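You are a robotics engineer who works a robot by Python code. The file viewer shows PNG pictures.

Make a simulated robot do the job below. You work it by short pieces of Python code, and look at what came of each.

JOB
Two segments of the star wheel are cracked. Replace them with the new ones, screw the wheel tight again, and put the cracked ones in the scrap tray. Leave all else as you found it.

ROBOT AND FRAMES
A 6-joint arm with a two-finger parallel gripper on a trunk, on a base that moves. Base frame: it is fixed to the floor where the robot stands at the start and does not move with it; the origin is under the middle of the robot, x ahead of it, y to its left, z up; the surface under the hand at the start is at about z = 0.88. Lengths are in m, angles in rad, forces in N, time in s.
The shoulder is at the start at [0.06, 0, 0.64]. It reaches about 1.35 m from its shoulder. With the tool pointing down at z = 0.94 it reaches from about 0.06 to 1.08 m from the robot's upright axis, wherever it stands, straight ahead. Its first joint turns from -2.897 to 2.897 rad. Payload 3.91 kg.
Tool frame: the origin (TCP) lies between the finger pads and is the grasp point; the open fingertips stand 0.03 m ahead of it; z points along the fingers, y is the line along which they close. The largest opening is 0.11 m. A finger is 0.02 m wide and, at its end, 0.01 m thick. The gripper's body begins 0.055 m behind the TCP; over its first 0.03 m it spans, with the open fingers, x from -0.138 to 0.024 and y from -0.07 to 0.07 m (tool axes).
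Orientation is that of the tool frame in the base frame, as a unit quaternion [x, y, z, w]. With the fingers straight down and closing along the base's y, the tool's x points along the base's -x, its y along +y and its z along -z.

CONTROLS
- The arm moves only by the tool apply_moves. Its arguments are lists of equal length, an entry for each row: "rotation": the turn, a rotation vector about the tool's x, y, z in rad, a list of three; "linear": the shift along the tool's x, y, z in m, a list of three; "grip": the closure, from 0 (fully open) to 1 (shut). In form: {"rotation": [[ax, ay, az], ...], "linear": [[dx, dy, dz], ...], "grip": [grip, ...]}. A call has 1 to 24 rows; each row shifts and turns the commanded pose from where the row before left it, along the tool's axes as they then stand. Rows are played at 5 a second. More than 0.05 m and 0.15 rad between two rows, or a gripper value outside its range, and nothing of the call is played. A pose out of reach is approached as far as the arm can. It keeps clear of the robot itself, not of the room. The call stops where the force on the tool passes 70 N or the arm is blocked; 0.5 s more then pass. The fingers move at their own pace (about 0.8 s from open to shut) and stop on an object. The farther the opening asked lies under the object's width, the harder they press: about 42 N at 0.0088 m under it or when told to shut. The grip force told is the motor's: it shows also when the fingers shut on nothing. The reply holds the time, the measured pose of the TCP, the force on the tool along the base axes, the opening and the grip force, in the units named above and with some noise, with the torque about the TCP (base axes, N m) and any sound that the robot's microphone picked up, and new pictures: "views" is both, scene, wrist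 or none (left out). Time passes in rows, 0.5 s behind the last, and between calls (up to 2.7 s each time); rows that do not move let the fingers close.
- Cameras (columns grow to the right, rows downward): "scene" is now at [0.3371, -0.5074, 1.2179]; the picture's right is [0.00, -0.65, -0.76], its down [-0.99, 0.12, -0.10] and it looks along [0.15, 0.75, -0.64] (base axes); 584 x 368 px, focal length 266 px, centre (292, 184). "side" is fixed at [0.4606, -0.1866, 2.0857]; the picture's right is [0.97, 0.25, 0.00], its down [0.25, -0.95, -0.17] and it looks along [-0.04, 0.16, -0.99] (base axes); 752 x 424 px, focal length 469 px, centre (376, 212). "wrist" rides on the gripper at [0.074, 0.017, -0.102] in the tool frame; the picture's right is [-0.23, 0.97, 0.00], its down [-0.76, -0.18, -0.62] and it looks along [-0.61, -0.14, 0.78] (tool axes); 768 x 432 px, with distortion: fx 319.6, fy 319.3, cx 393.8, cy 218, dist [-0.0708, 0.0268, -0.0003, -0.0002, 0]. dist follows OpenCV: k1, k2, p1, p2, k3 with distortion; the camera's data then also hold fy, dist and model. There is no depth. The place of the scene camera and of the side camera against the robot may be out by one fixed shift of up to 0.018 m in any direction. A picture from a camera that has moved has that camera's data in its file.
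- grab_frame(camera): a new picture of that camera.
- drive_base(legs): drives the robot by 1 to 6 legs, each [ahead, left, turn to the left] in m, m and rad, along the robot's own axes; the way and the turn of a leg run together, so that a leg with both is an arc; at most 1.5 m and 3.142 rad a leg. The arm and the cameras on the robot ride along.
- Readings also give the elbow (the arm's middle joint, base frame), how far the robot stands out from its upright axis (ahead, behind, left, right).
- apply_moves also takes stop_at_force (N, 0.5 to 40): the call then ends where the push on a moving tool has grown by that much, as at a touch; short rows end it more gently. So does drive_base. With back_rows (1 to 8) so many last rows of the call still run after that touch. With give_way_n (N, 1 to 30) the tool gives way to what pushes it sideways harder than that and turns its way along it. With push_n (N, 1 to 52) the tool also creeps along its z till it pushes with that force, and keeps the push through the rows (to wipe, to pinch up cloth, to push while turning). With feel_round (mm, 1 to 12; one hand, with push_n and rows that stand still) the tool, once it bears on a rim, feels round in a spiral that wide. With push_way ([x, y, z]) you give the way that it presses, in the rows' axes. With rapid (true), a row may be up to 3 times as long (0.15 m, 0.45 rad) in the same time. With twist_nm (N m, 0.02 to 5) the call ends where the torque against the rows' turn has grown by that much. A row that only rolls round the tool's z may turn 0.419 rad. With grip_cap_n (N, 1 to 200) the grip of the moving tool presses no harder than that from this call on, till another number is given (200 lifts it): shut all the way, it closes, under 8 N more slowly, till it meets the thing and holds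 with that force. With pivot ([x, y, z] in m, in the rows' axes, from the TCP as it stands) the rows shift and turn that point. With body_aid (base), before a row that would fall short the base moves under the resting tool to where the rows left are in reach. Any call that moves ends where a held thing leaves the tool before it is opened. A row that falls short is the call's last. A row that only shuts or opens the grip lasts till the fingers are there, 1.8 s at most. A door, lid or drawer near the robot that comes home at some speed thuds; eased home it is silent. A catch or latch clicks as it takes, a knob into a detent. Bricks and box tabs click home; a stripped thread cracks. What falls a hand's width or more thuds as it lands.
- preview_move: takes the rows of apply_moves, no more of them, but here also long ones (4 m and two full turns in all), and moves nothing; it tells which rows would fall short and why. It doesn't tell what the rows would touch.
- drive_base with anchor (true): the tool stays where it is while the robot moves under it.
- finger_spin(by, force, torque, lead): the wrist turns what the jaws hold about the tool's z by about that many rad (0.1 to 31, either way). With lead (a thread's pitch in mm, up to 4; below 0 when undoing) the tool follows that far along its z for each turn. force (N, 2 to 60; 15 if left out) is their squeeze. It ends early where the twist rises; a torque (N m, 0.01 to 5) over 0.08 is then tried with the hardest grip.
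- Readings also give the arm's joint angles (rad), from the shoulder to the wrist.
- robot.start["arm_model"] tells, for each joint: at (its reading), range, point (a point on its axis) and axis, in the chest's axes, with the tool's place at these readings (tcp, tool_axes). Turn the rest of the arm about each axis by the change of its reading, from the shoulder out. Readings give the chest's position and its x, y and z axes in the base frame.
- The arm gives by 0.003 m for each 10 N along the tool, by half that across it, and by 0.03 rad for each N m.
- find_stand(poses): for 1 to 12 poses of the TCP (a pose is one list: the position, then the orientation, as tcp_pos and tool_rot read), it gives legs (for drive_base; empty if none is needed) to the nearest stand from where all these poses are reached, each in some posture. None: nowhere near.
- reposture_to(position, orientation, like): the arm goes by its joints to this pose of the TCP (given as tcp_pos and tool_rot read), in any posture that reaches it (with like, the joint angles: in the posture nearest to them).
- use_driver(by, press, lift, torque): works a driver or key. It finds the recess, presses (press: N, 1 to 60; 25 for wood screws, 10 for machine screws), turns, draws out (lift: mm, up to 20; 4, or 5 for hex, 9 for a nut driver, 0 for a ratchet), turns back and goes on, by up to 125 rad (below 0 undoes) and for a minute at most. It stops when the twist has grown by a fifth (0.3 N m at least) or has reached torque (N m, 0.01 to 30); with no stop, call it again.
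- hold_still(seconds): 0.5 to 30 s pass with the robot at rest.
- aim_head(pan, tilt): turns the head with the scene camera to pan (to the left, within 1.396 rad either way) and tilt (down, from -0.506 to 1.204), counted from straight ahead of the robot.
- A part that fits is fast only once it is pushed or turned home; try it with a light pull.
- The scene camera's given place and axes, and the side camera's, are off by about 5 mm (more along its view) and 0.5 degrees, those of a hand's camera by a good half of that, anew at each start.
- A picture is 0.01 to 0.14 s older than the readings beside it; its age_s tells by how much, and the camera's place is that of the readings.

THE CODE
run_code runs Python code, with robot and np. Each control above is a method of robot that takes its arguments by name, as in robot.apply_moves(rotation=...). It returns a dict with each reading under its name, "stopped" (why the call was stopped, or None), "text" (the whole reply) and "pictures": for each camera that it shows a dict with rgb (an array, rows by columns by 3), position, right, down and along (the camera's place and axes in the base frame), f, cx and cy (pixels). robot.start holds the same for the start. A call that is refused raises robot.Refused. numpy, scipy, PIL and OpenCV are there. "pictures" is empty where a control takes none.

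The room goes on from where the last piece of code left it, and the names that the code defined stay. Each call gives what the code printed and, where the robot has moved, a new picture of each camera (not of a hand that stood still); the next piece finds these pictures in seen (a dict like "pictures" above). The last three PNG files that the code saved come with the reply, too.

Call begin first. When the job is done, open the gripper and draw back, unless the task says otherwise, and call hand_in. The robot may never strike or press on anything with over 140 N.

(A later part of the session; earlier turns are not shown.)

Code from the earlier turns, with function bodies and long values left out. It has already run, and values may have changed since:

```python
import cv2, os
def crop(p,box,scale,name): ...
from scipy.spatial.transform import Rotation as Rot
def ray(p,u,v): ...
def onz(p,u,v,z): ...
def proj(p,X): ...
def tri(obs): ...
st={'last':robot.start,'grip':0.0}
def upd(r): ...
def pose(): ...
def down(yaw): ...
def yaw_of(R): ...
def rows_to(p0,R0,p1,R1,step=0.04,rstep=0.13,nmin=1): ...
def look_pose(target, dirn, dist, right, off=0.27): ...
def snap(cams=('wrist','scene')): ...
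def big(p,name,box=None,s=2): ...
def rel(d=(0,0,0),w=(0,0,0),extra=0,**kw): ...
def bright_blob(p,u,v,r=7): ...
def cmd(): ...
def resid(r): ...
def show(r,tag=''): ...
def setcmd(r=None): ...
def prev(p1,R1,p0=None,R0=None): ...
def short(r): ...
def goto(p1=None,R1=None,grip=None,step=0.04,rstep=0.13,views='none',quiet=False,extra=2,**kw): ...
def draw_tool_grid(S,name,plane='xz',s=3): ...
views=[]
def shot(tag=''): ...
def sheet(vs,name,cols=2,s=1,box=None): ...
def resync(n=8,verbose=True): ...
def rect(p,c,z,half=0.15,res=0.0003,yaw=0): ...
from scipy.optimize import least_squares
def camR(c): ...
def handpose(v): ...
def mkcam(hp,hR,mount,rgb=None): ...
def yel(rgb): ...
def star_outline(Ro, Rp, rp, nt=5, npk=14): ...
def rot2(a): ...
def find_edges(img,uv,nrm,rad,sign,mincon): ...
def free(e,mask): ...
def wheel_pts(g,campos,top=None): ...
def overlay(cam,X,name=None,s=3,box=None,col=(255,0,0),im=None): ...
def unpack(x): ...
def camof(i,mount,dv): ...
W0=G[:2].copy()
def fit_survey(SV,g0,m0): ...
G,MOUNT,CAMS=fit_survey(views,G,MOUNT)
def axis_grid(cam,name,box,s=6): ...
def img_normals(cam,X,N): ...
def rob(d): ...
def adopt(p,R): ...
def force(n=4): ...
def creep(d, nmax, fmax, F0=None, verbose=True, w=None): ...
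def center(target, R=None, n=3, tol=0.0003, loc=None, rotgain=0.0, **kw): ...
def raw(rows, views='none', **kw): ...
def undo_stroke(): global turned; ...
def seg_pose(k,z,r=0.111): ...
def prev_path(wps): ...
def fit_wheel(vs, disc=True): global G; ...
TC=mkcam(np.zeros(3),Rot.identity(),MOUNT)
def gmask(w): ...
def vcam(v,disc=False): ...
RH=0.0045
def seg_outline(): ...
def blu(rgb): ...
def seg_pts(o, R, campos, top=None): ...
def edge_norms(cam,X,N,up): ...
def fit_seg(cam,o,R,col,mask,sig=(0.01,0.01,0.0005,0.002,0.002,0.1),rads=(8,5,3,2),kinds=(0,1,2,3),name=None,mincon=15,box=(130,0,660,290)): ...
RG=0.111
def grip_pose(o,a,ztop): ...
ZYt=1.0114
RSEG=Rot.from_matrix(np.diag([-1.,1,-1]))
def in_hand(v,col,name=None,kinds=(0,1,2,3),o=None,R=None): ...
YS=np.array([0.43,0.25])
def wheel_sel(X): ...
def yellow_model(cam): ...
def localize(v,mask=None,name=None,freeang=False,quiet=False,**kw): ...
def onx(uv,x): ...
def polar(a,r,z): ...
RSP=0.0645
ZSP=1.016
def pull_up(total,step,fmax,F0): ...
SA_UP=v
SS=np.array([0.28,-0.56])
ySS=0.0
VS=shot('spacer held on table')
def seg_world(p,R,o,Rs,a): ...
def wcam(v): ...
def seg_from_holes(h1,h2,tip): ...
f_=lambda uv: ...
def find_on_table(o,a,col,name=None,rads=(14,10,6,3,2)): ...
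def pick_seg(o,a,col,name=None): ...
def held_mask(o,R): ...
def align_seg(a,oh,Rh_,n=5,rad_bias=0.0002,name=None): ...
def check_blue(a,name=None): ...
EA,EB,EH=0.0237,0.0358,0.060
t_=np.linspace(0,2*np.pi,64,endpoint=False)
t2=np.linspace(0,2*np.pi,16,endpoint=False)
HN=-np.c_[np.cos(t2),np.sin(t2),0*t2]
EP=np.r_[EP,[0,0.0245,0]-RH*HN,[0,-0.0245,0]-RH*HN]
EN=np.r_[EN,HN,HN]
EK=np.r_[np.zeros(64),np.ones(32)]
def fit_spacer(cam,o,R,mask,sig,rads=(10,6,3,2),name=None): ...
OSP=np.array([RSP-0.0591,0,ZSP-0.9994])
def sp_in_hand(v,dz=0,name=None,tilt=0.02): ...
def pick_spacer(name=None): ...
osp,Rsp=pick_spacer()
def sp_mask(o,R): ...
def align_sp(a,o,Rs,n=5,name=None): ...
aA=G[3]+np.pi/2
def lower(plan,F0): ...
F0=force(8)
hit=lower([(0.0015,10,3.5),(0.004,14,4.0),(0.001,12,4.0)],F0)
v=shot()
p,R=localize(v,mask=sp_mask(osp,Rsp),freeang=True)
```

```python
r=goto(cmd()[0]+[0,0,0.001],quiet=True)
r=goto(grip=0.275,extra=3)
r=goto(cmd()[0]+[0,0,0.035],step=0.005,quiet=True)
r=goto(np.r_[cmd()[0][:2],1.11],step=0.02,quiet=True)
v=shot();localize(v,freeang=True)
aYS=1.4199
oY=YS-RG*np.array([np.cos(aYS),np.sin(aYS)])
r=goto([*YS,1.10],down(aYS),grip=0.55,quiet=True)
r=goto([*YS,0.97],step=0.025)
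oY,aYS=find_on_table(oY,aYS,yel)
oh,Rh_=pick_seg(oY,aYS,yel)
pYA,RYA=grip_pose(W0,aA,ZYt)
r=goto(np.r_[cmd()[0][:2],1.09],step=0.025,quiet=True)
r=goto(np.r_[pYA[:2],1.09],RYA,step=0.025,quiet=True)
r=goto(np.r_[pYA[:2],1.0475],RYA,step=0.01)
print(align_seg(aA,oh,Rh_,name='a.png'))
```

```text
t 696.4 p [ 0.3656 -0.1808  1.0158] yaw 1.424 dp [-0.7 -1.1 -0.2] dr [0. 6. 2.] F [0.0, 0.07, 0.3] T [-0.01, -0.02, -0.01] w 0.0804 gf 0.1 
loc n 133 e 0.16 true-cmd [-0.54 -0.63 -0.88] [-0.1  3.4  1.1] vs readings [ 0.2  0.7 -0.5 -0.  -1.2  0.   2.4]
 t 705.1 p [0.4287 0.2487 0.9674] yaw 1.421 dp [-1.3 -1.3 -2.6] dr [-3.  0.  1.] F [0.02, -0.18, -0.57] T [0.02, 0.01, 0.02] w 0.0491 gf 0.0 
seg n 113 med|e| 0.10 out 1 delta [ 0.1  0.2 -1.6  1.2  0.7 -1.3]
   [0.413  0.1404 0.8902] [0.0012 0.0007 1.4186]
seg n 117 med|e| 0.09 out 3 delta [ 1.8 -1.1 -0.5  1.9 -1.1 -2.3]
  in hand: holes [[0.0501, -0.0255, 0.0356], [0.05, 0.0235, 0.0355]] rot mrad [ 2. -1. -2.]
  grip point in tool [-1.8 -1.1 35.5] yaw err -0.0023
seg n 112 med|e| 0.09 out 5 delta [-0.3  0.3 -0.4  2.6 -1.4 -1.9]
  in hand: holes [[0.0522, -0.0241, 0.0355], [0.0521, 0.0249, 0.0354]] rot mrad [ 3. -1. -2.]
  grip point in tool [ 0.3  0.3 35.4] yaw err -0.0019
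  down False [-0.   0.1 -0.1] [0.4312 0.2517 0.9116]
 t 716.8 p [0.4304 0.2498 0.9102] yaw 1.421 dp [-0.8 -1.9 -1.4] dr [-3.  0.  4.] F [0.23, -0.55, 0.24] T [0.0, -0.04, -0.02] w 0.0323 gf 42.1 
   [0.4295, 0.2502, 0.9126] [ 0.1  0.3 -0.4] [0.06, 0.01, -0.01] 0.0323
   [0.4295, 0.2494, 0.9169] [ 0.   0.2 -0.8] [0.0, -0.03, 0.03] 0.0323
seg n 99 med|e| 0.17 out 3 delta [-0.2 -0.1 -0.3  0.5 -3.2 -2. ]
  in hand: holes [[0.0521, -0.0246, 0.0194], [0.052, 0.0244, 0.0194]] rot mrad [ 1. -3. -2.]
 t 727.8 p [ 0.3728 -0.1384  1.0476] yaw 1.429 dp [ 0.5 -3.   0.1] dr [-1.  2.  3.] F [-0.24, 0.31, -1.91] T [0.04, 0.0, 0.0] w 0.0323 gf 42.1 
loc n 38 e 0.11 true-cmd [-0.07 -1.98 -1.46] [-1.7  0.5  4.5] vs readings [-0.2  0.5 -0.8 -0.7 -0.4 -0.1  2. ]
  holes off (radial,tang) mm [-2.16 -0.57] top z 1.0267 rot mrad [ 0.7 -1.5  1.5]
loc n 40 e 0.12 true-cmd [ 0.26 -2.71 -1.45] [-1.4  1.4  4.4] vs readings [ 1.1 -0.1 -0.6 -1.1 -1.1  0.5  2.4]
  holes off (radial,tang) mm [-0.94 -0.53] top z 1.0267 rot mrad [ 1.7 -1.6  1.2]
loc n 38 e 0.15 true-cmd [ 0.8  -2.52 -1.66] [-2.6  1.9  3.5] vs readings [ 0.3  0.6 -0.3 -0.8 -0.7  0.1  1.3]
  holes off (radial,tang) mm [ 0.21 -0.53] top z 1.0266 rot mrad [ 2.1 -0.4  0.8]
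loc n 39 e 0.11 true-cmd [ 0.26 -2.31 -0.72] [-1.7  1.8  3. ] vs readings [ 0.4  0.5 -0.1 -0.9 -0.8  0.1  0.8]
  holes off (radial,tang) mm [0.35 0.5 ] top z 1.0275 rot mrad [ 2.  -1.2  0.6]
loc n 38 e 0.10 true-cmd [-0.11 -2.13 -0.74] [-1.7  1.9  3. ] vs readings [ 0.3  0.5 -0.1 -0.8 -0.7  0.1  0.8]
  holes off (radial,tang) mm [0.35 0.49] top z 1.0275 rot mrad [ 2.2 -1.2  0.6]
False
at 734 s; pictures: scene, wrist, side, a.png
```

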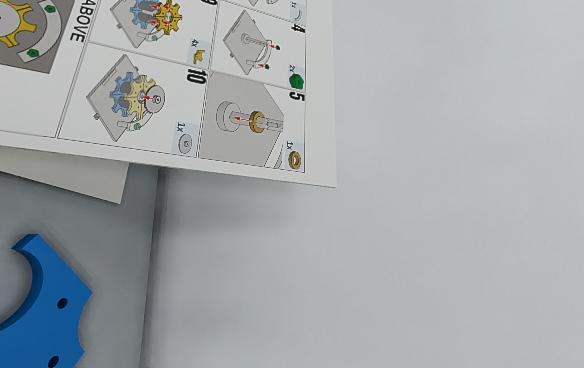

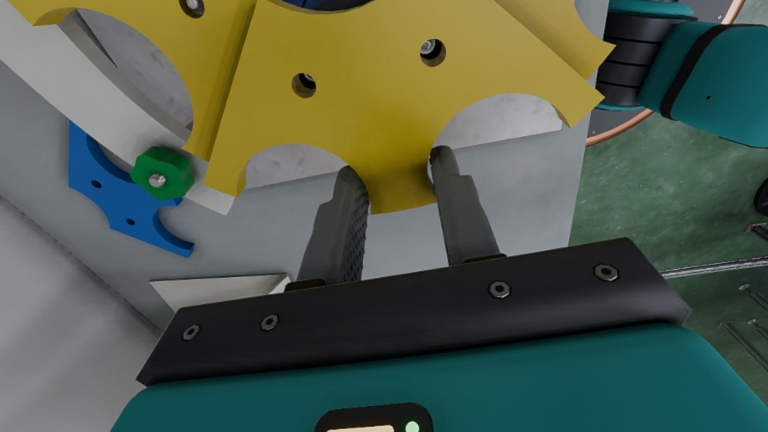

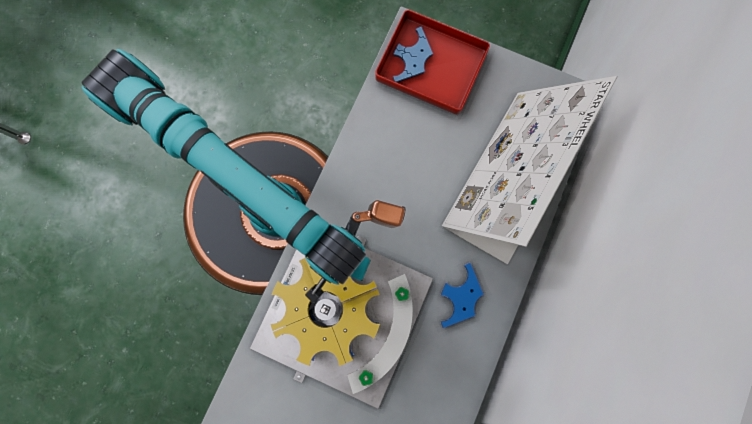

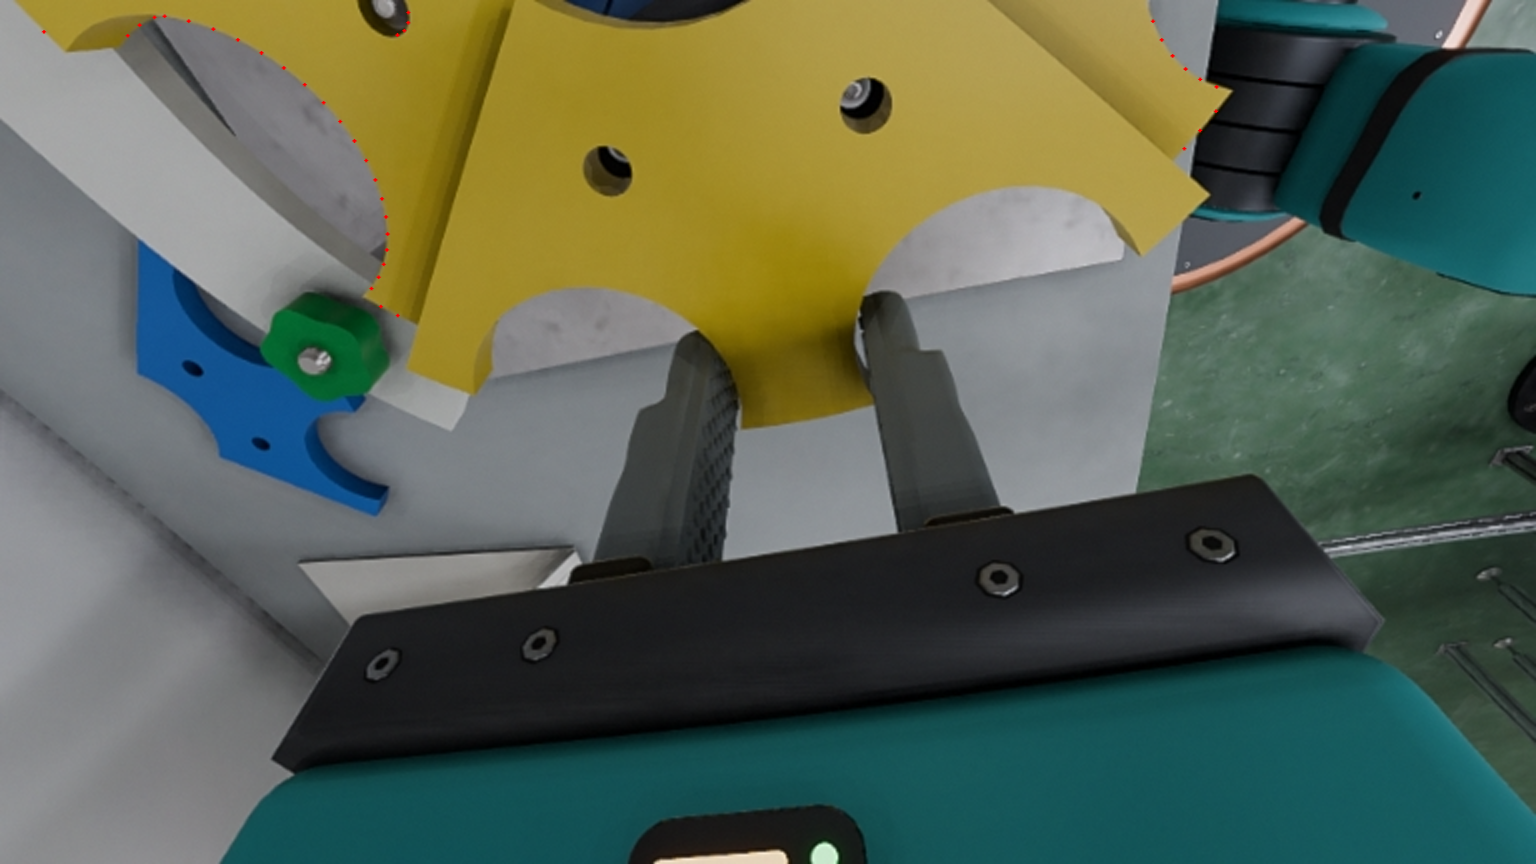

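```python
F0=force(8)
hit=lower([(0.0015,9,2.5),(0.001,9,3.0)],F0);print(hit)
v=shot();big(v,'a.png',s=2);p,R=localize(v,mask=held_mask(oh,Rh_),freeang=True);seg_world(p,R,*in_hand(v,yel,kinds=(0,3)),aA)
```

```text
z 1.0460 read [0.3724, -0.1361, 1.0456] dF [ 0.3 -0.1  0.2] T [0.02, 0.0, 0.01] w 0.0321
  z 1.0445 read [0.3727, -0.135, 1.0433] dF [ 0.4 -0.2  0. ] T [0.02, -0.04, -0.01] w 0.0321
  z 1.0430 read [0.3726, -0.1359, 1.0418] dF [ 0.4 -0.2  0.1] T [0.01, 0.01, 0.01] w 0.0321
  z 1.0415 read [0.3709, -0.1357, 1.041] dF [ 0.5 -0.2 -0.2] T [0.03, 0.01, 0.02] w 0.0321
  z 1.0400 read [0.3719, -0.1353, 1.0398] dF [0.5 0.  0.4] T [0.01, -0.02, 0.02] w 0.0321
  z 1.0385 read [0.3711, -0.135, 1.0382] dF [0.5 0.1 0.2] T [-0.01, -0.02, 0.0] w 0.0321
  z 1.0370 read [0.372, -0.136, 1.0364] dF [ 0.7  0.2 -0.1] T [0.02, 0.01, -0.02] w 0.0321
  z 1.0355 read [0.3723, -0.1364, 1.0346] dF [0.4 0.1 0.3] T [0.0, -0.02, 0.04] w 0.0321
  z 1.0340 read [0.3717, -0.1359, 1.0323] dF [ 0.6 -0.1  0.1] T [0.06, -0.01, 0.02] w 0.0321
  z 1.0330 read [0.3708, -0.1345, 1.0325] dF [ 0.5 -0.   0.5] T [0.02, -0.04, 0.0] w 0.0321
  z 1.0320 read [0.3706, -0.1356, 1.0315] dF [0.7 0.  0. ] T [0.03, 0.02, -0.01] w 0.0321
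  z 1.0310 read [0.3713, -0.136, 1.03] dF [ 0.7 -0.4  0.1] T [0.01, 0.0, 0.03] w 0.0321
  z 1.0300 read [0.3711, -0.1365, 1.0298] dF [1.  0.9 2.4] T [-0.05, 0.01, 0.01] w 0.0321
  z 1.0290 read [0.3711, -0.1364, 1.0297] dF [0.8 0.3 3.6] T [-0.03, -0.03, 0.01] w 0.0321
True
loc n 41 e 0.15 true-cmd [-0.2  -2.31  0.52] [-4.4  2.6  6. ] vs readings [ 0.7  0.7 -0.7 -1.2 -1.2  0.3  4.8]
seg n 59 med|e| 0.08 out 0 delta [-0.3 -0.1  0.   1.1  1.5 -1. ]
  in hand: holes [[0.0522, -0.0245, 0.019], [0.0521, 0.0244, 0.0189]] rot mrad [ 1.  1. -1.]
  holes off (radial,tang) mm [-0.04  0.45] top z 1.0108 rot mrad [3.1 6.2 5. ]
at 752 s; pictures: scene, wrist, side, a.png
```

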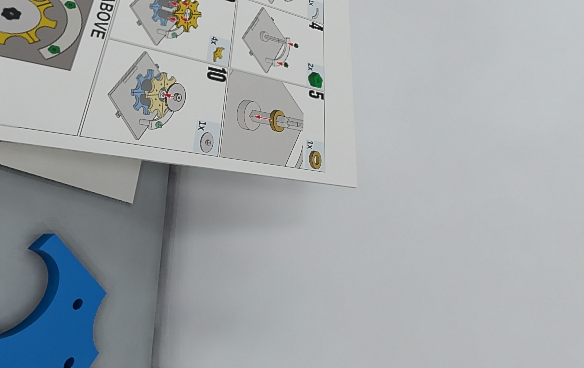

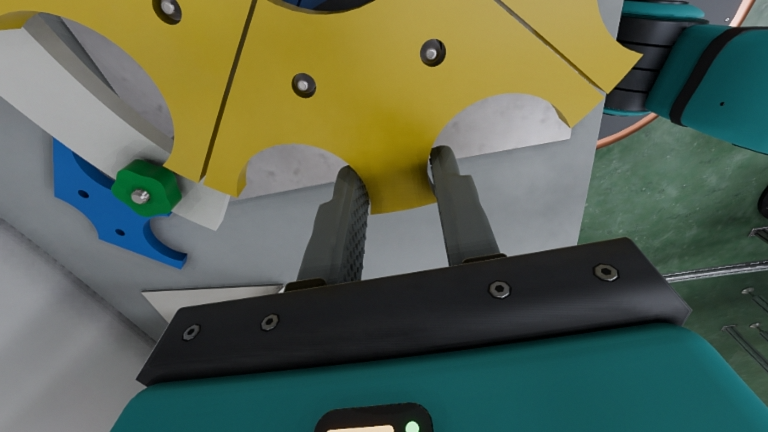

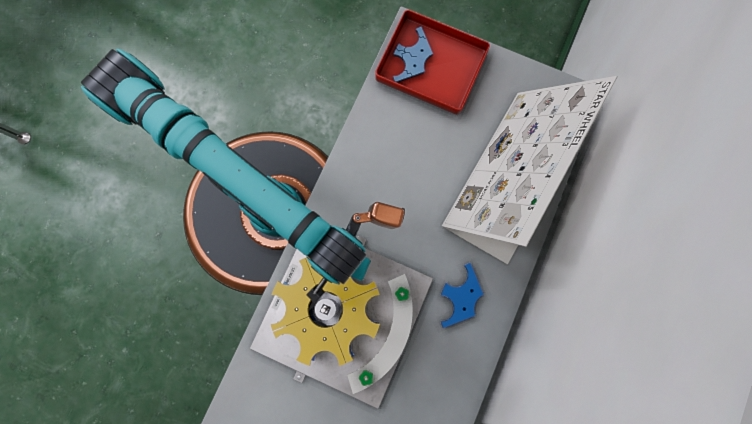

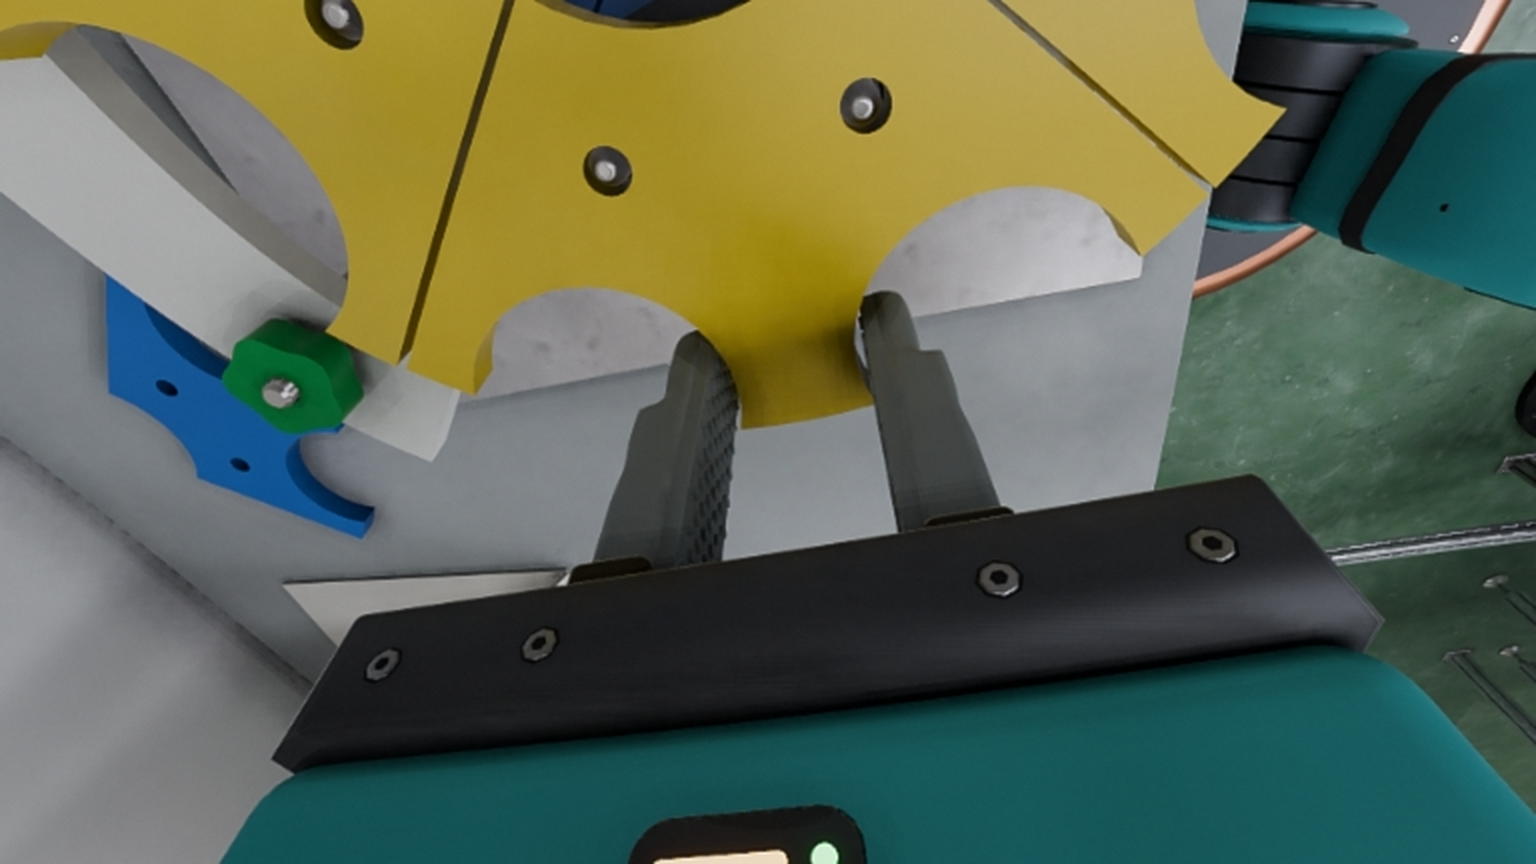

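```python
r=goto(cmd()[0]+[0,0,0.001],quiet=True)
r=goto(grip=0.55,extra=3)
r=goto(cmd()[0]+[0,0,0.02],step=0.005,quiet=True)
r=goto(np.r_[cmd()[0][:2],1.14],step=0.025,quiet=True)
present=[0,1,2,3]
def uyaw():
    J=st['last']['joint angles'];y0=-(J[0]+J[6]);y=yaw_of(st['cR']);return y+2*np.pi*np.round((y0-y)/(2*np.pi))
def fly(p1,yaw1,step=0.03,check=True,**kw):
    p0,_=cmd();y0=uyaw();p1=np.array(p1,float);n=max(1,int(np.ceil(abs(yaw1-y0)/1.4)))
    wps=[(p0+(p1-p0)*(i+1)/n,down(y0+(yaw1-y0)*(i+1)/n)) for i in range(n)]
    if check:
        t=prev_path(wps)[1]
        assert 'every row' in t,t
    for i,(p,R) in enumerate(wps):
        r=goto(p,R,step=step,quiet=i<n-1,**kw);assert not(r['stopped'] or short(r))
    return r
r=fly([*W0,1.15],-0.3)
v=shot();p,R=localize(v,freeang=True);d1=v['dth']
r=upd(robot.aim_head(pan=1.39,tilt=-0.154))
r=fly([*W0,1.15],-1.8)
v=shot();p,R=localize(v,freeang=True);d2=v['dth']
G[3]+=(d1+d2)/2;aA=G[3]+np.pi/2;aB=G[3]-np.pi
resync(4)
pYB,RYB=grip_pose(W0,aB,ZYt)
r=fly(pYB+[0,0,0.10],aB);print(r['joint angles'],r['elbow'])
print(prev_path([(pYB,RYB),(pYB-[0,0,0.075],RYB)]))
r=goto(pYB+[0,0,0.02],RYB,step=0.015,quiet=True)
center(pYB+[0,0,0.02],RYB,n=2,tol=0.0005,freeang=True,name='a.png')
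```

```text
t 753.4 p [ 0.3714 -0.1358  1.0306] yaw 1.432 dp [-0.4 -3.1  0.6] dr [-4.  5.  6.] F [0.31, 0.07, 0.56] T [0.0, -0.02, -0.02] w 0.0491 gf 0.0 
 t 760.5 p [ 0.356  -0.2481  1.1496] yaw -0.301 dp [-0.3 -2.8 -0.4] dr [ 2. -0. -1.] F [-0.65, -0.2, 0.18] T [-0.01, -0.01, -0.01] w 0.0491 gf 0.1 
loc n 251 e 0.15 true-cmd [ 0.76 -2.06 -0.31] [1.3 2.3 2.4] vs readings [ 0.3  0.3  0.  -0.9  0.1 -0.   4.1]
 t 767.2 p [ 0.3559 -0.248   1.1483] yaw -1.803 dp [-0.4 -2.7 -1.7] dr [ 2. -6. -3.] F [0.1, -0.01, -0.04] T [0.01, -0.02, 0.03] w 0.0491 gf 0.1 
loc n 248 e 0.19 true-cmd [ 0.31 -2.27 -1.32] [ 0.5 -3.9 -2. ] vs readings [ 0.9  0.4  0.  -0.7  0.8 -0.   1.7]
resync 4 [-0.48 -2.43 -0.87  2.61 -3.27 -1.09] sd [0.16 0.43 0.5  1.54 2.02 1.38]
 t 771.5 p [ 0.2482 -0.2285  1.1315] yaw 2.999 dp [1.7 1.1 1.1] dr [-2.  0. -1.] F [-0.38, -0.06, 0.07] T [0.02, 0.01, 0.0] w 0.0491 gf 0.1 
[0.885, -0.482, 0.0, 1.861, -0.003, 1.761, 2.398] [-0.0871, 0.1812, 1.1859]
(2, 'every row is in reach')
loc n 117 e 0.23 true-cmd [-0.26  0.57  0.22] [-1.5  0.7  0.8] vs readings [-0.5 -0.7 -0.3  1.3 -1.  -0.3  2.3]
loc n 118 e 0.22 true-cmd [ 0.03  0.14 -0.02] [-1.5  0.6  1.3] vs readings [ 0.3  0.1 -0.   1.3 -1.1  0.1  3. ]
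at 775 s; pictures: scene, wrist, side, a.png
```

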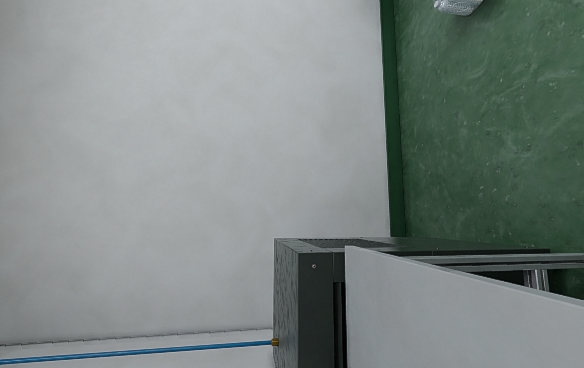

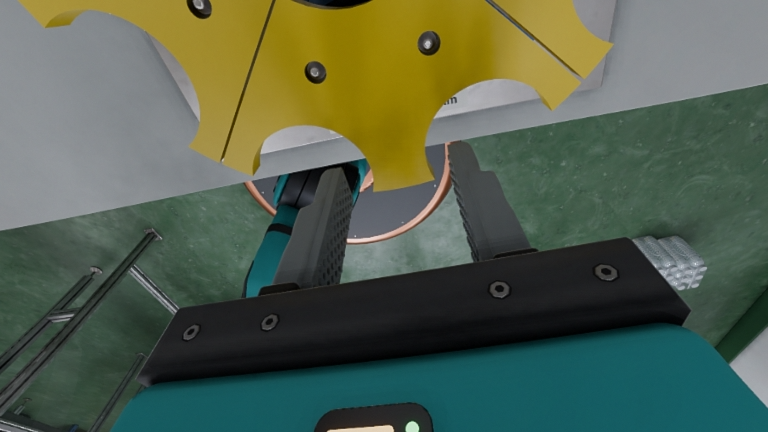

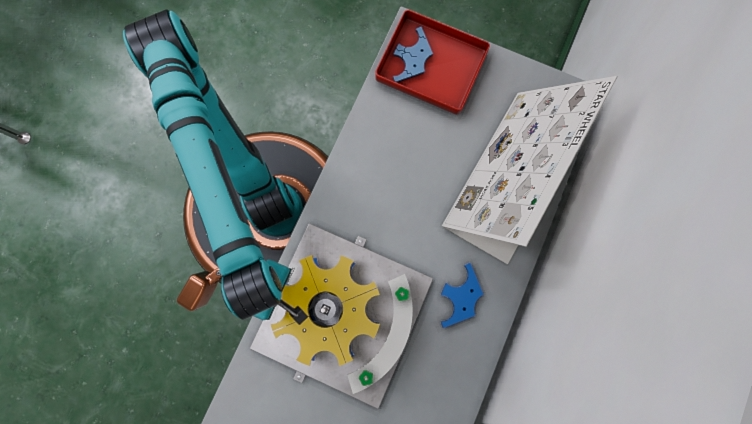

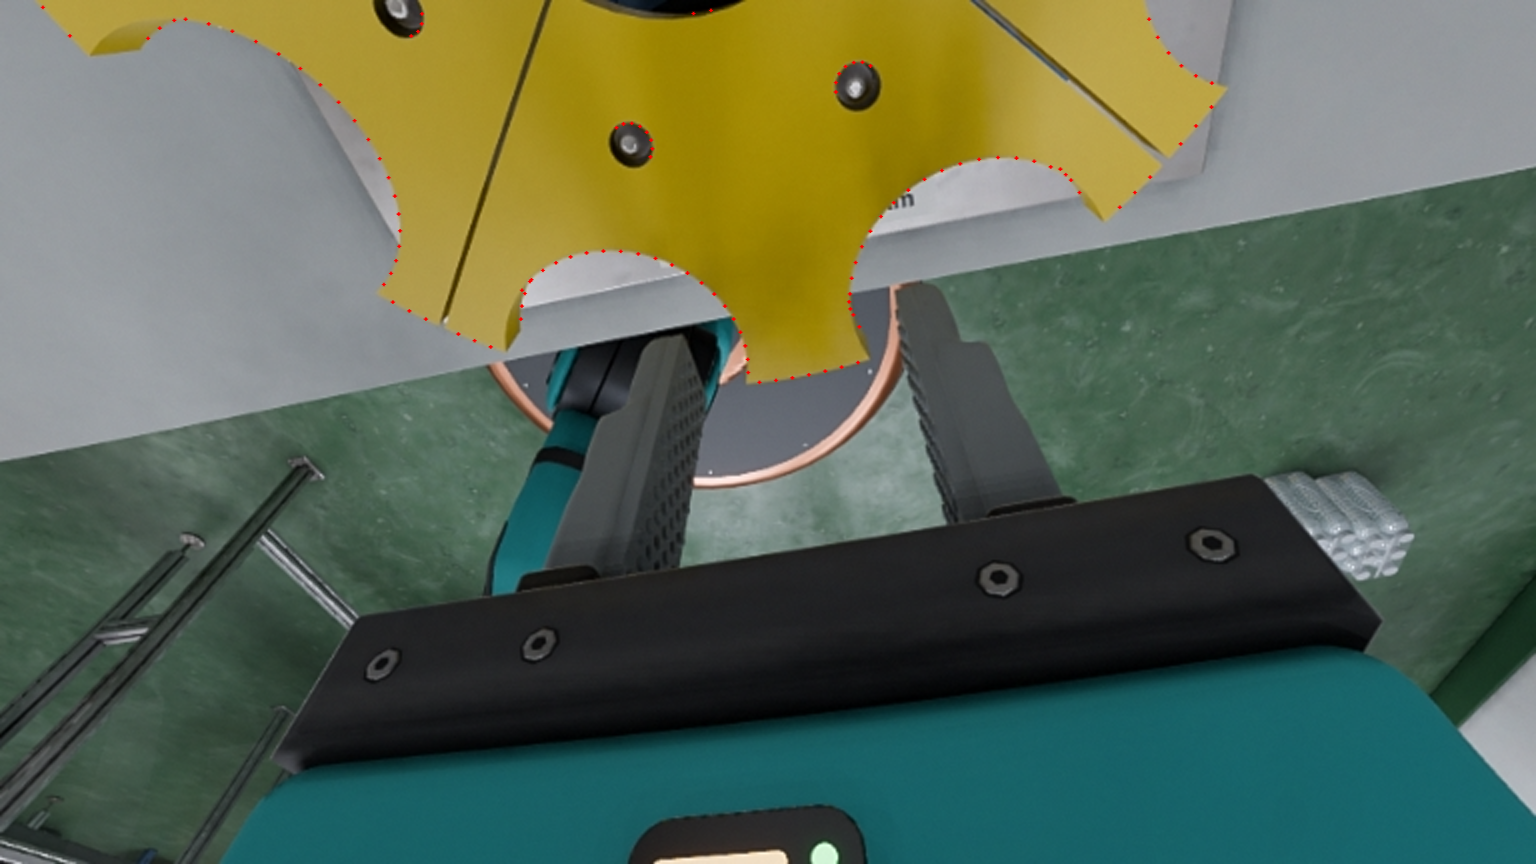

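```python
G[3]+=0.002;aA=G[3]+np.pi/2;aB=G[3]-np.pi;pYB,RYB=grip_pose(W0,aB,ZYt)
r=goto(pYB+[0,0,0.02],RYB,quiet=True)
F0=force(6)
hit,F=creep([0,0,-0.005],4,2.0,F0,verbose=False);assert not hit
v=shot();localize(v,freeang=True);in_hand(v,yel,kinds=(0,3))
r=goto(grip=0.67,extra=2,quiet=True)
r=goto(grip=1.0,extra=6)
ok=pull_up(0.018,0.002,3,F0);assert ok
present=[0,1,3]
v=shot();oh,Rh_=in_hand(v,yel,kinds=(0,3));localize(v,mask=held_mask(oh,Rh_),freeang=True,name='a.png')
r=goto(np.r_[pYB[:2],1.11],step=0.015,quiet=True)
YS2=np.array([0.22,-0.72]);yY2=-3.30
r=fly([*YS2,1.11],yY2)
r=fly([*YS2,0.917],yY2,step=0.025)
hit,F=creep([0,0,-0.001],12,1.5);assert hit
r=goto(cmd()[0]+[0,0,0.001],quiet=True)
r=goto(grip=0.55,extra=3)
r=goto([*YS2,0.95],step=0.015,quiet=True)
v=shot();big(v,'b.png',s=1)
r=goto([*YS2,1.13],quiet=True)
```

```text
loc n 118 e 0.27 true-cmd [-0.1  -0.5   0.32] [-0.9  1.4 -1.8] vs readings [ 0.5  0.1 -0.6  1.9 -1.9  0.1 -0.1]
seg n 73 med|e| 0.16 out 0 delta [-0.1 -0.6 -0.8 -2.6 -3.8 -0.9]
  in hand: holes [[0.052, -0.0251, 0.0198], [0.052, 0.0239, 0.0199]] rot mrad [-3. -4. -1.]
 t 784.8 p [ 0.2459 -0.2307  1.0314] yaw 3.002 dp [-0.5 -0.9  1. ] dr [-2.  2. -1.] F [0.01, -0.06, 1.4] T [0.01, -0.05, 0.0] w 0.0324 gf 42.3 
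   [0.2461, -0.2315, 1.0317] [ 0.4  1.  -1.4] [0.02, 0.03, 0.06] 0.0324
   [0.2477, -0.2305, 1.0349] [ 0.2  0.3 -0.6] [0.0, 0.01, -0.04] 0.0324
   [0.2457, -0.2296, 1.0365] [ 0.1  0.7 -1.3] [0.05, 0.06, 0.08] 0.0324
   [0.2464, -0.2307, 1.0379] [ 0.   0.  -0.7] [-0.01, 0.04, 0.01] 0.0324
   [0.2475, -0.2292, 1.0407] [-0.1 -0.3 -0.7] [0.02, 0.03, 0.01] 0.0324
   [0.2463, -0.2299, 1.0434] [-0.2  0.1 -0.7] [-0.01, 0.03, 0.03] 0.0324
   [0.246, -0.2289, 1.0439] [ 0.3 -0.1 -1. ] [0.04, 0.01, 0.0] 0.0324
   [0.2468, -0.2294, 1.0465] [-0.   0.2 -0.8] [-0.03, 0.03, 0.02] 0.0324
   [0.246, -0.2302, 1.0492] [ 0.1 -0.1 -1. ] [0.0, 0.02, 0.0] 0.0324
seg n 61 med|e| 0.15 out 1 delta [-0.5 -0.1 -1.1 -2.4  0.2  0. ]
  in hand: holes [[0.0524, -0.0246, 0.02], [0.0524, 0.0243, 0.0201]] rot mrad [-2.  0.  0.]
loc n 38 e 0.10 true-cmd [-0.38  0.26  0.48] [-2.8  5.6 -0.5] vs readings [ 0.5  0.4 -0.4  0.4 -0.8  0.2  2.2]
 t 801.4 p [ 0.222  -0.7204  1.1105] yaw 2.983 dp [ 2.  -0.4  0.5] dr [-2.  2.  0.] F [-0.02, -0.14, -0.57] T [-0.02, 0.03, -0.02] w 0.0324 gf 42.4 
 t 803.5 p [ 0.2196 -0.7205  0.9182] yaw 2.983 dp [-0.4 -0.5  1.2] dr [-2.  2.  0.] F [0.63, -0.07, -1.16] T [-0.01, 0.0, -0.04] w 0.0324 gf 42.3 
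  z 0.9160 read [0.2195, -0.7199, 0.9165] dF [ 0.  -0.1  0. ] T [-0.01, 0.04, 0.0] w 0.0324
  z 0.9150 read [0.2208, -0.7194, 0.9171] dF [0.  0.2 0.6] T [-0.03, 0.03, 0.0] w 0.0324
  z 0.9140 read [0.2206, -0.7211, 0.9156] dF [0.3 0.  0.3] T [0.03, 0.04, -0.05] w 0.0324
  z 0.9130 read [0.2202, -0.7194, 0.9146] dF [0.  0.4 0. ] T [-0.02, 0.0, 0.01] w 0.0324
  z 0.9120 read [0.2215, -0.7208, 0.913] dF [0.1 0.4 0.2] T [0.01, 0.02, 0.01] w 0.0324
  z 0.9110 read [0.2204, -0.7203, 0.9134] dF [ 0.  -0.1  0.2] T [0.01, 0.02, 0.0] w 0.0324
  z 0.9100 read [0.2218, -0.7209, 0.9112] dF [-0.1  0.1  0.3] T [0.02, 0.01, 0.01] w 0.0324
  z 0.9090 read [0.2205, -0.7206, 0.9109] dF [0.2 0.5 0.6] T [0.0, 0.0, 0.05] w 0.0324
  z 0.9080 read [0.2207, -0.7204, 0.9108] dF [0.2 1.1 4.2] T [-0.03, -0.09, 0.0] w 0.0324
 t 816.6 p [ 0.2209 -0.7201  0.9103] yaw 2.983 dp [ 0.9 -0.1  1.3] dr [-2.  0.  0.] F [-0.13, 0.0, 0.55] T [-0.03, 0.0, 0.01] w 0.0492 gf 0.0
at 820 s; pictures: scene, wrist, side, a.png, b.png
```

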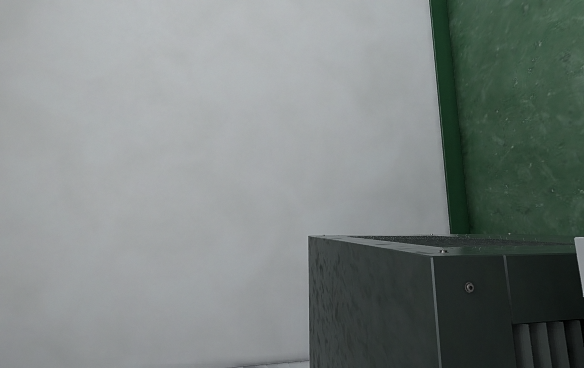

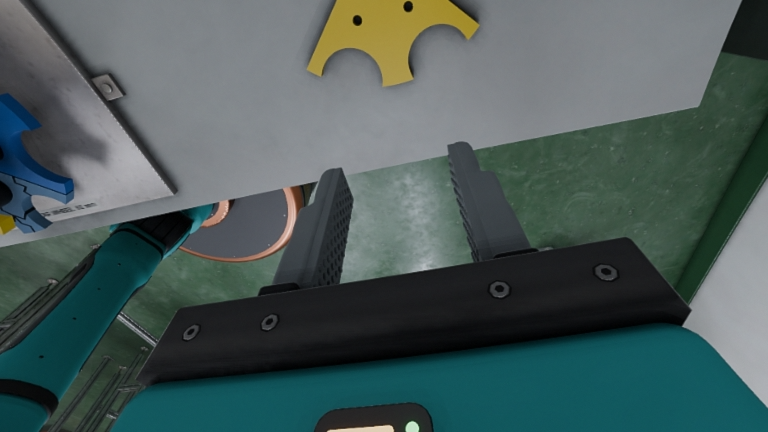

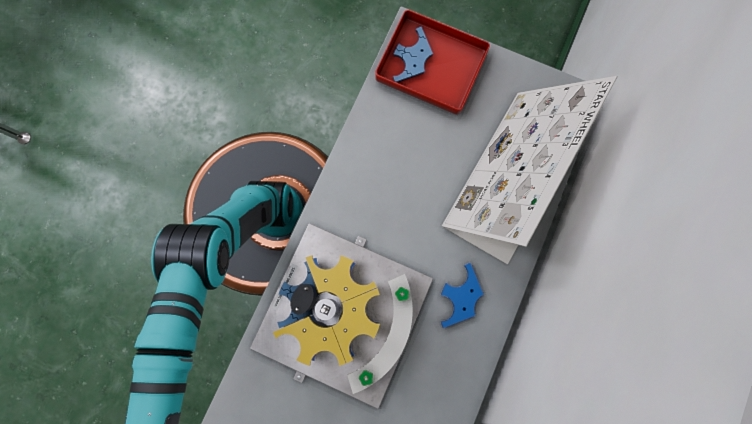

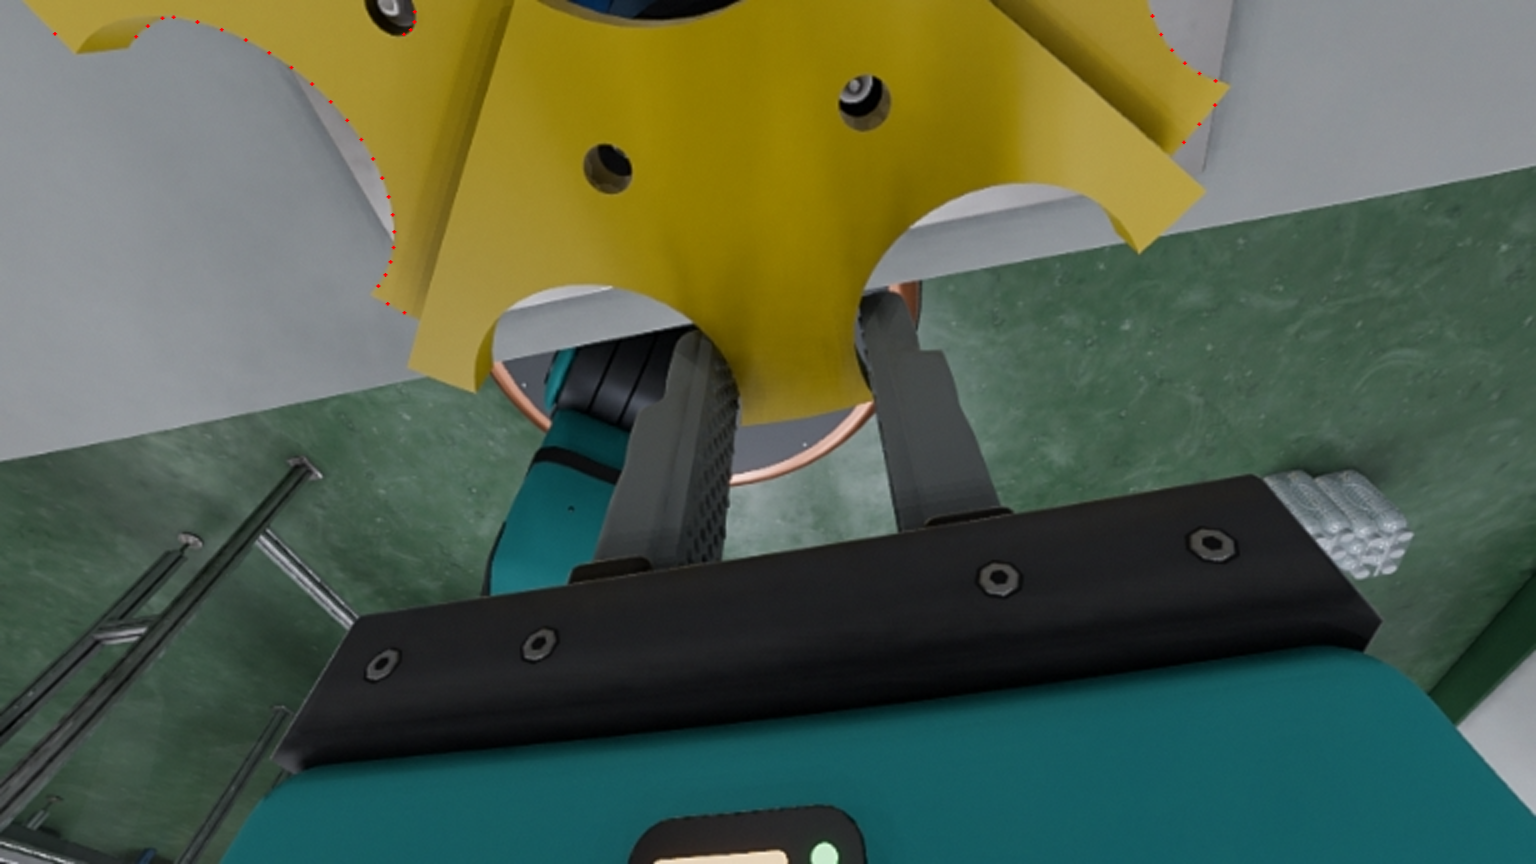

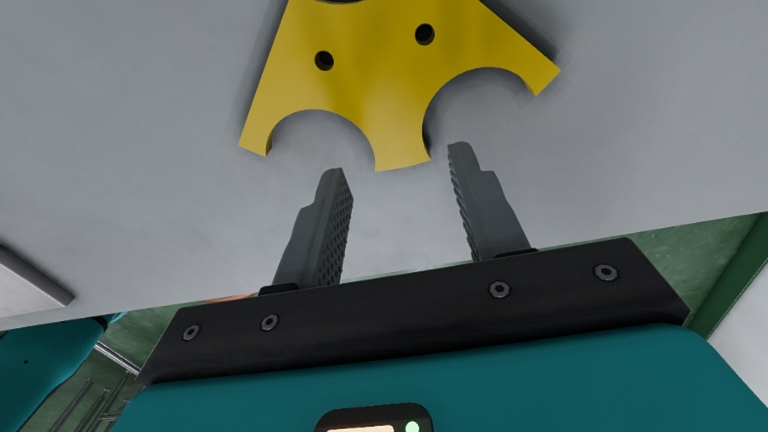

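```python
r=fly(polar(aB,RSP,1.12),aB,grip=0.275)
r=goto(polar(aB,RSP,1.05),down(aB),step=0.015,quiet=True)
v=shot();localize(v,freeang=True);G[3]+=0.7*v['dth'];aA=G[3]+np.pi/2;aB=G[3]-np.pi
r=goto(polar(aB,RSP,1.05),down(aB),quiet=True)
center(polar(aB,RSP,1.05),down(aB),n=2,tol=0.0005,freeang=True)
F0=force(6)
hit,F=creep([0,0,-0.00425],8,2.0,F0,verbose=False);print(hit,F,st['cp']);assert not hit
v=shot();localize(v,freeang=True,name='a.png')
r=goto(grip=1.0,extra=6)
ok=pull_up(0.006,0.002,6,F0) and pull_up(0.072,0.006,6,F0)
v=shot();osp,Rsp=sp_in_hand(v);localize(v,mask=sp_mask(osp,Rsp),freeang=True,name='b.png')
assert ok
SS2=np.array([0.27,-0.53]);yS2=-3.30
r=goto(polar(aB,RSP,1.17),step=0.02,quiet=True)
r=fly([*SS2,1.17],yS2)
r=fly([*SS2,0.963],yS2,step=0.025)
hit,F=creep([0,0,-0.001],14,3.0);assert hit
r=goto(cmd()[0]+[0,0,0.001],quiet=True)
r=goto(grip=0.2,extra=3)
r=goto([*SS2,1.0],step=0.015,quiet=True)
v=shot();big(v,'c.png',s=1)
r=goto([*SS2,1.13],quiet=True)
```

```text
t 824.3 p [ 0.2931 -0.2348  1.1203] yaw 3.002 dp [0.6 1.5 0.3] dr [-6.  6. -1.] F [0.52, 0.4, -0.38] T [-0.02, 0.01, 0.02] w 0.08 gf 0.1 
loc n 123 e 0.18 true-cmd [0.59 0.68 0.3 ] [-6.2  4.7 -1.7] vs readings [0.2 0.2 0.  0.6 0.  0.1 1.3]
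loc n 121 e 0.18 true-cmd [0.61 0.75 0.34] [-6.2  4.9 -2.6] vs readings [0.2 0.2 0.  0.6 0.1 0.1 0.2]
loc n 122 e 0.19 true-cmd [ 0.41 -0.2  -0.4 ] [-4.5  6.  -2.6] vs readings [ 0.  -0.4  0.4  0.1 -0.3 -0.1  0.7]
False [0.15 0.11 0.42] [ 0.2925 -0.2364  1.016 ]
loc n 97 e 0.20 true-cmd [-1.3  -0.47 -0.49] [-5.4  4.3 -2.5] vs readings [ 0.3  1.1  0.9  0.2 -1.8  0.3 -0. ]
 t 842.2 p [ 0.2916 -0.2378  1.0147] yaw 3.004 dp [-0.9 -1.4 -1.3] dr [-8.  1.  1.] F [-0.22, -0.19, 0.16] T [0.0, 0.03, -0.01] w 0.0711 gf 41.8 
   [0.291, -0.2363, 1.0175] [-0.1 -0.2 -1.3] [-0.03, 0.02, 0.02] 0.0711
   [0.2902, -0.2364, 1.0187] [ 0.5  2.7 -2.1] [0.03, 0.02, -0.01] 0.0711
   [0.291, -0.2373, 1.021] [-0.2  0.1 -2. ] [0.02, 0.06, -0.01] 0.0711
   [0.2908, -0.2357, 1.026] [ 0.2 -0.  -1.8] [0.05, -0.02, -0.03] 0.0711
   [0.2922, -0.2372, 1.0339] [ 0.1  0.2 -1.8] [-0.01, -0.01, -0.05] 0.0711
   [0.291, -0.2371, 1.0401] [ 0.1  0.1 -1.8] [-0.01, 0.01, 0.01] 0.0711
   [0.2911, -0.2366, 1.046] [ 0.   0.1 -2.1] [-0.02, -0.01, -0.02] 0.0711
   [0.2914, -0.2372, 1.0513] [ 0.  -0.  -1.6] [0.01, 0.04, 0.01] 0.0711
   [0.2911, -0.237, 1.0562] [ 0.4  0.1 -1.9] [0.0, -0.01, -0.01] 0.0711
   [0.2915, -0.2363, 1.0622] [ 0.  -0.  -2.1] [0.0, 0.05, 0.01] 0.0711
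   [0.292, -0.2373, 1.0696] [-0.2 -0.  -1.8] [-0.01, 0.03, -0.01] 0.0711
   [0.2913, -0.2377, 1.0747] [ 0.   0.2 -2. ] [0.0, 0.02, 0.06] 0.0711
   [0.2913, -0.2358, 1.0826] [-0.2  0.2 -2.2] [-0.01, 0.07, -0.02] 0.0711
   [0.2917, -0.2364, 1.088] [ 0.1  0.2 -2. ] [0.01, 0.01, -0.03] 0.0711
   [0.2914, -0.2368, 1.0932] [-0.   0.1 -1.7] [0.02, 0.0, 0.0] 0.0711
spacer n 74 med|e| 0.11 out 2 delta [-1.6 -0.   0.5 -6.3  4.2 -1.6]
  top [ 0.007  -0.      0.0161] bottom [ 0.0073 -0.0004  0.0761] rot [-6.  4. -2.]
loc n 130 e 0.20 true-cmd [-1.07  0.34 -0.35] [-3.8  0.6  1.1] vs readings [ 0.7  0.4  0.5  0.2 -0.3  0.1  3.8]
 t 866.1 p [ 0.2709 -0.5327  1.1706] yaw 2.985 dp [ 0.9 -2.7  0.6] dr [-4.  4.  2.] F [-0.15, -0.15, -1.78] T [0.02, 0.0, 0.0] w 0.0711 gf 42.0 
 t 868.4 p [ 0.2692 -0.5313  0.963 ] yaw 2.985 dp [-0.8 -1.3  0. ] dr [-4.  4.  2.] F [0.18, -0.59, -3.35] T [0.0, 0.02, 0.0] w 0.0711 gf 42.5 
  z 0.9620 read [0.2682, -0.5312, 0.9613] dF [-0.3 -0.2  0. ] T [-0.02, 0.04, -0.03] w 0.0711
  z 0.9610 read [0.2693, -0.5311, 0.9608] dF [-0.1 -0.1  0.2] T [0.0, 0.03, -0.01] w 0.0711
  z 0.9600 read [0.2687, -0.5312, 0.9601] dF [-0.2 -0.1 -0.4] T [-0.01, 0.01, -0.05] w 0.0711
  z 0.9590 read [0.2693, -0.5301, 0.9598] dF [0.  0.1 0.3] T [0.03, -0.04, 0.0] w 0.0711
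  z 0.9580 read [0.2691, -0.5294, 0.959] dF [-0.   0.3 -0.4] T [0.0, -0.03, 0.01] w 0.0711
  z 0.9570 read [0.2695, -0.5316, 0.9581] dF [-0.2  0.1  0.2] T [0.0, 0.0, -0.01] w 0.0711
  z 0.9560 read [0.2699, -0.5307, 0.9569] dF [-0.2  0.  -0.3] T [0.03, 0.02, 0.0] w 0.0711
  z 0.9550 read [0.2695, -0.5299, 0.9563] dF [-0.3 -0.1 -0.1] T [-0.03, 0.0, -0.03] w 0.0711
  z 0.9540 read [0.2694, -0.5304, 0.9552] dF [-0.1 -0.5  2.6] T [-0.04, 0.07, -0.03] w 0.0711
  z 0.9530 read [0.2694, -0.5303, 0.9552] dF [-0.5 -0.7  5.4] T [-0.09, 0.02, -0.02] w 0.0711
 t 882.6 p [ 0.2687 -0.5294  0.9546] yaw 2.987 dp [-1.3  0.6  0.6] dr [-4.  6.  4.] F [-0.08, -0.29, 0.07] T [-0.02, 0.0, -0.02] w 0.088 gf 0.0
at 886 s; pictures: scene, wrist, side, a.png, b.png, c.png
```

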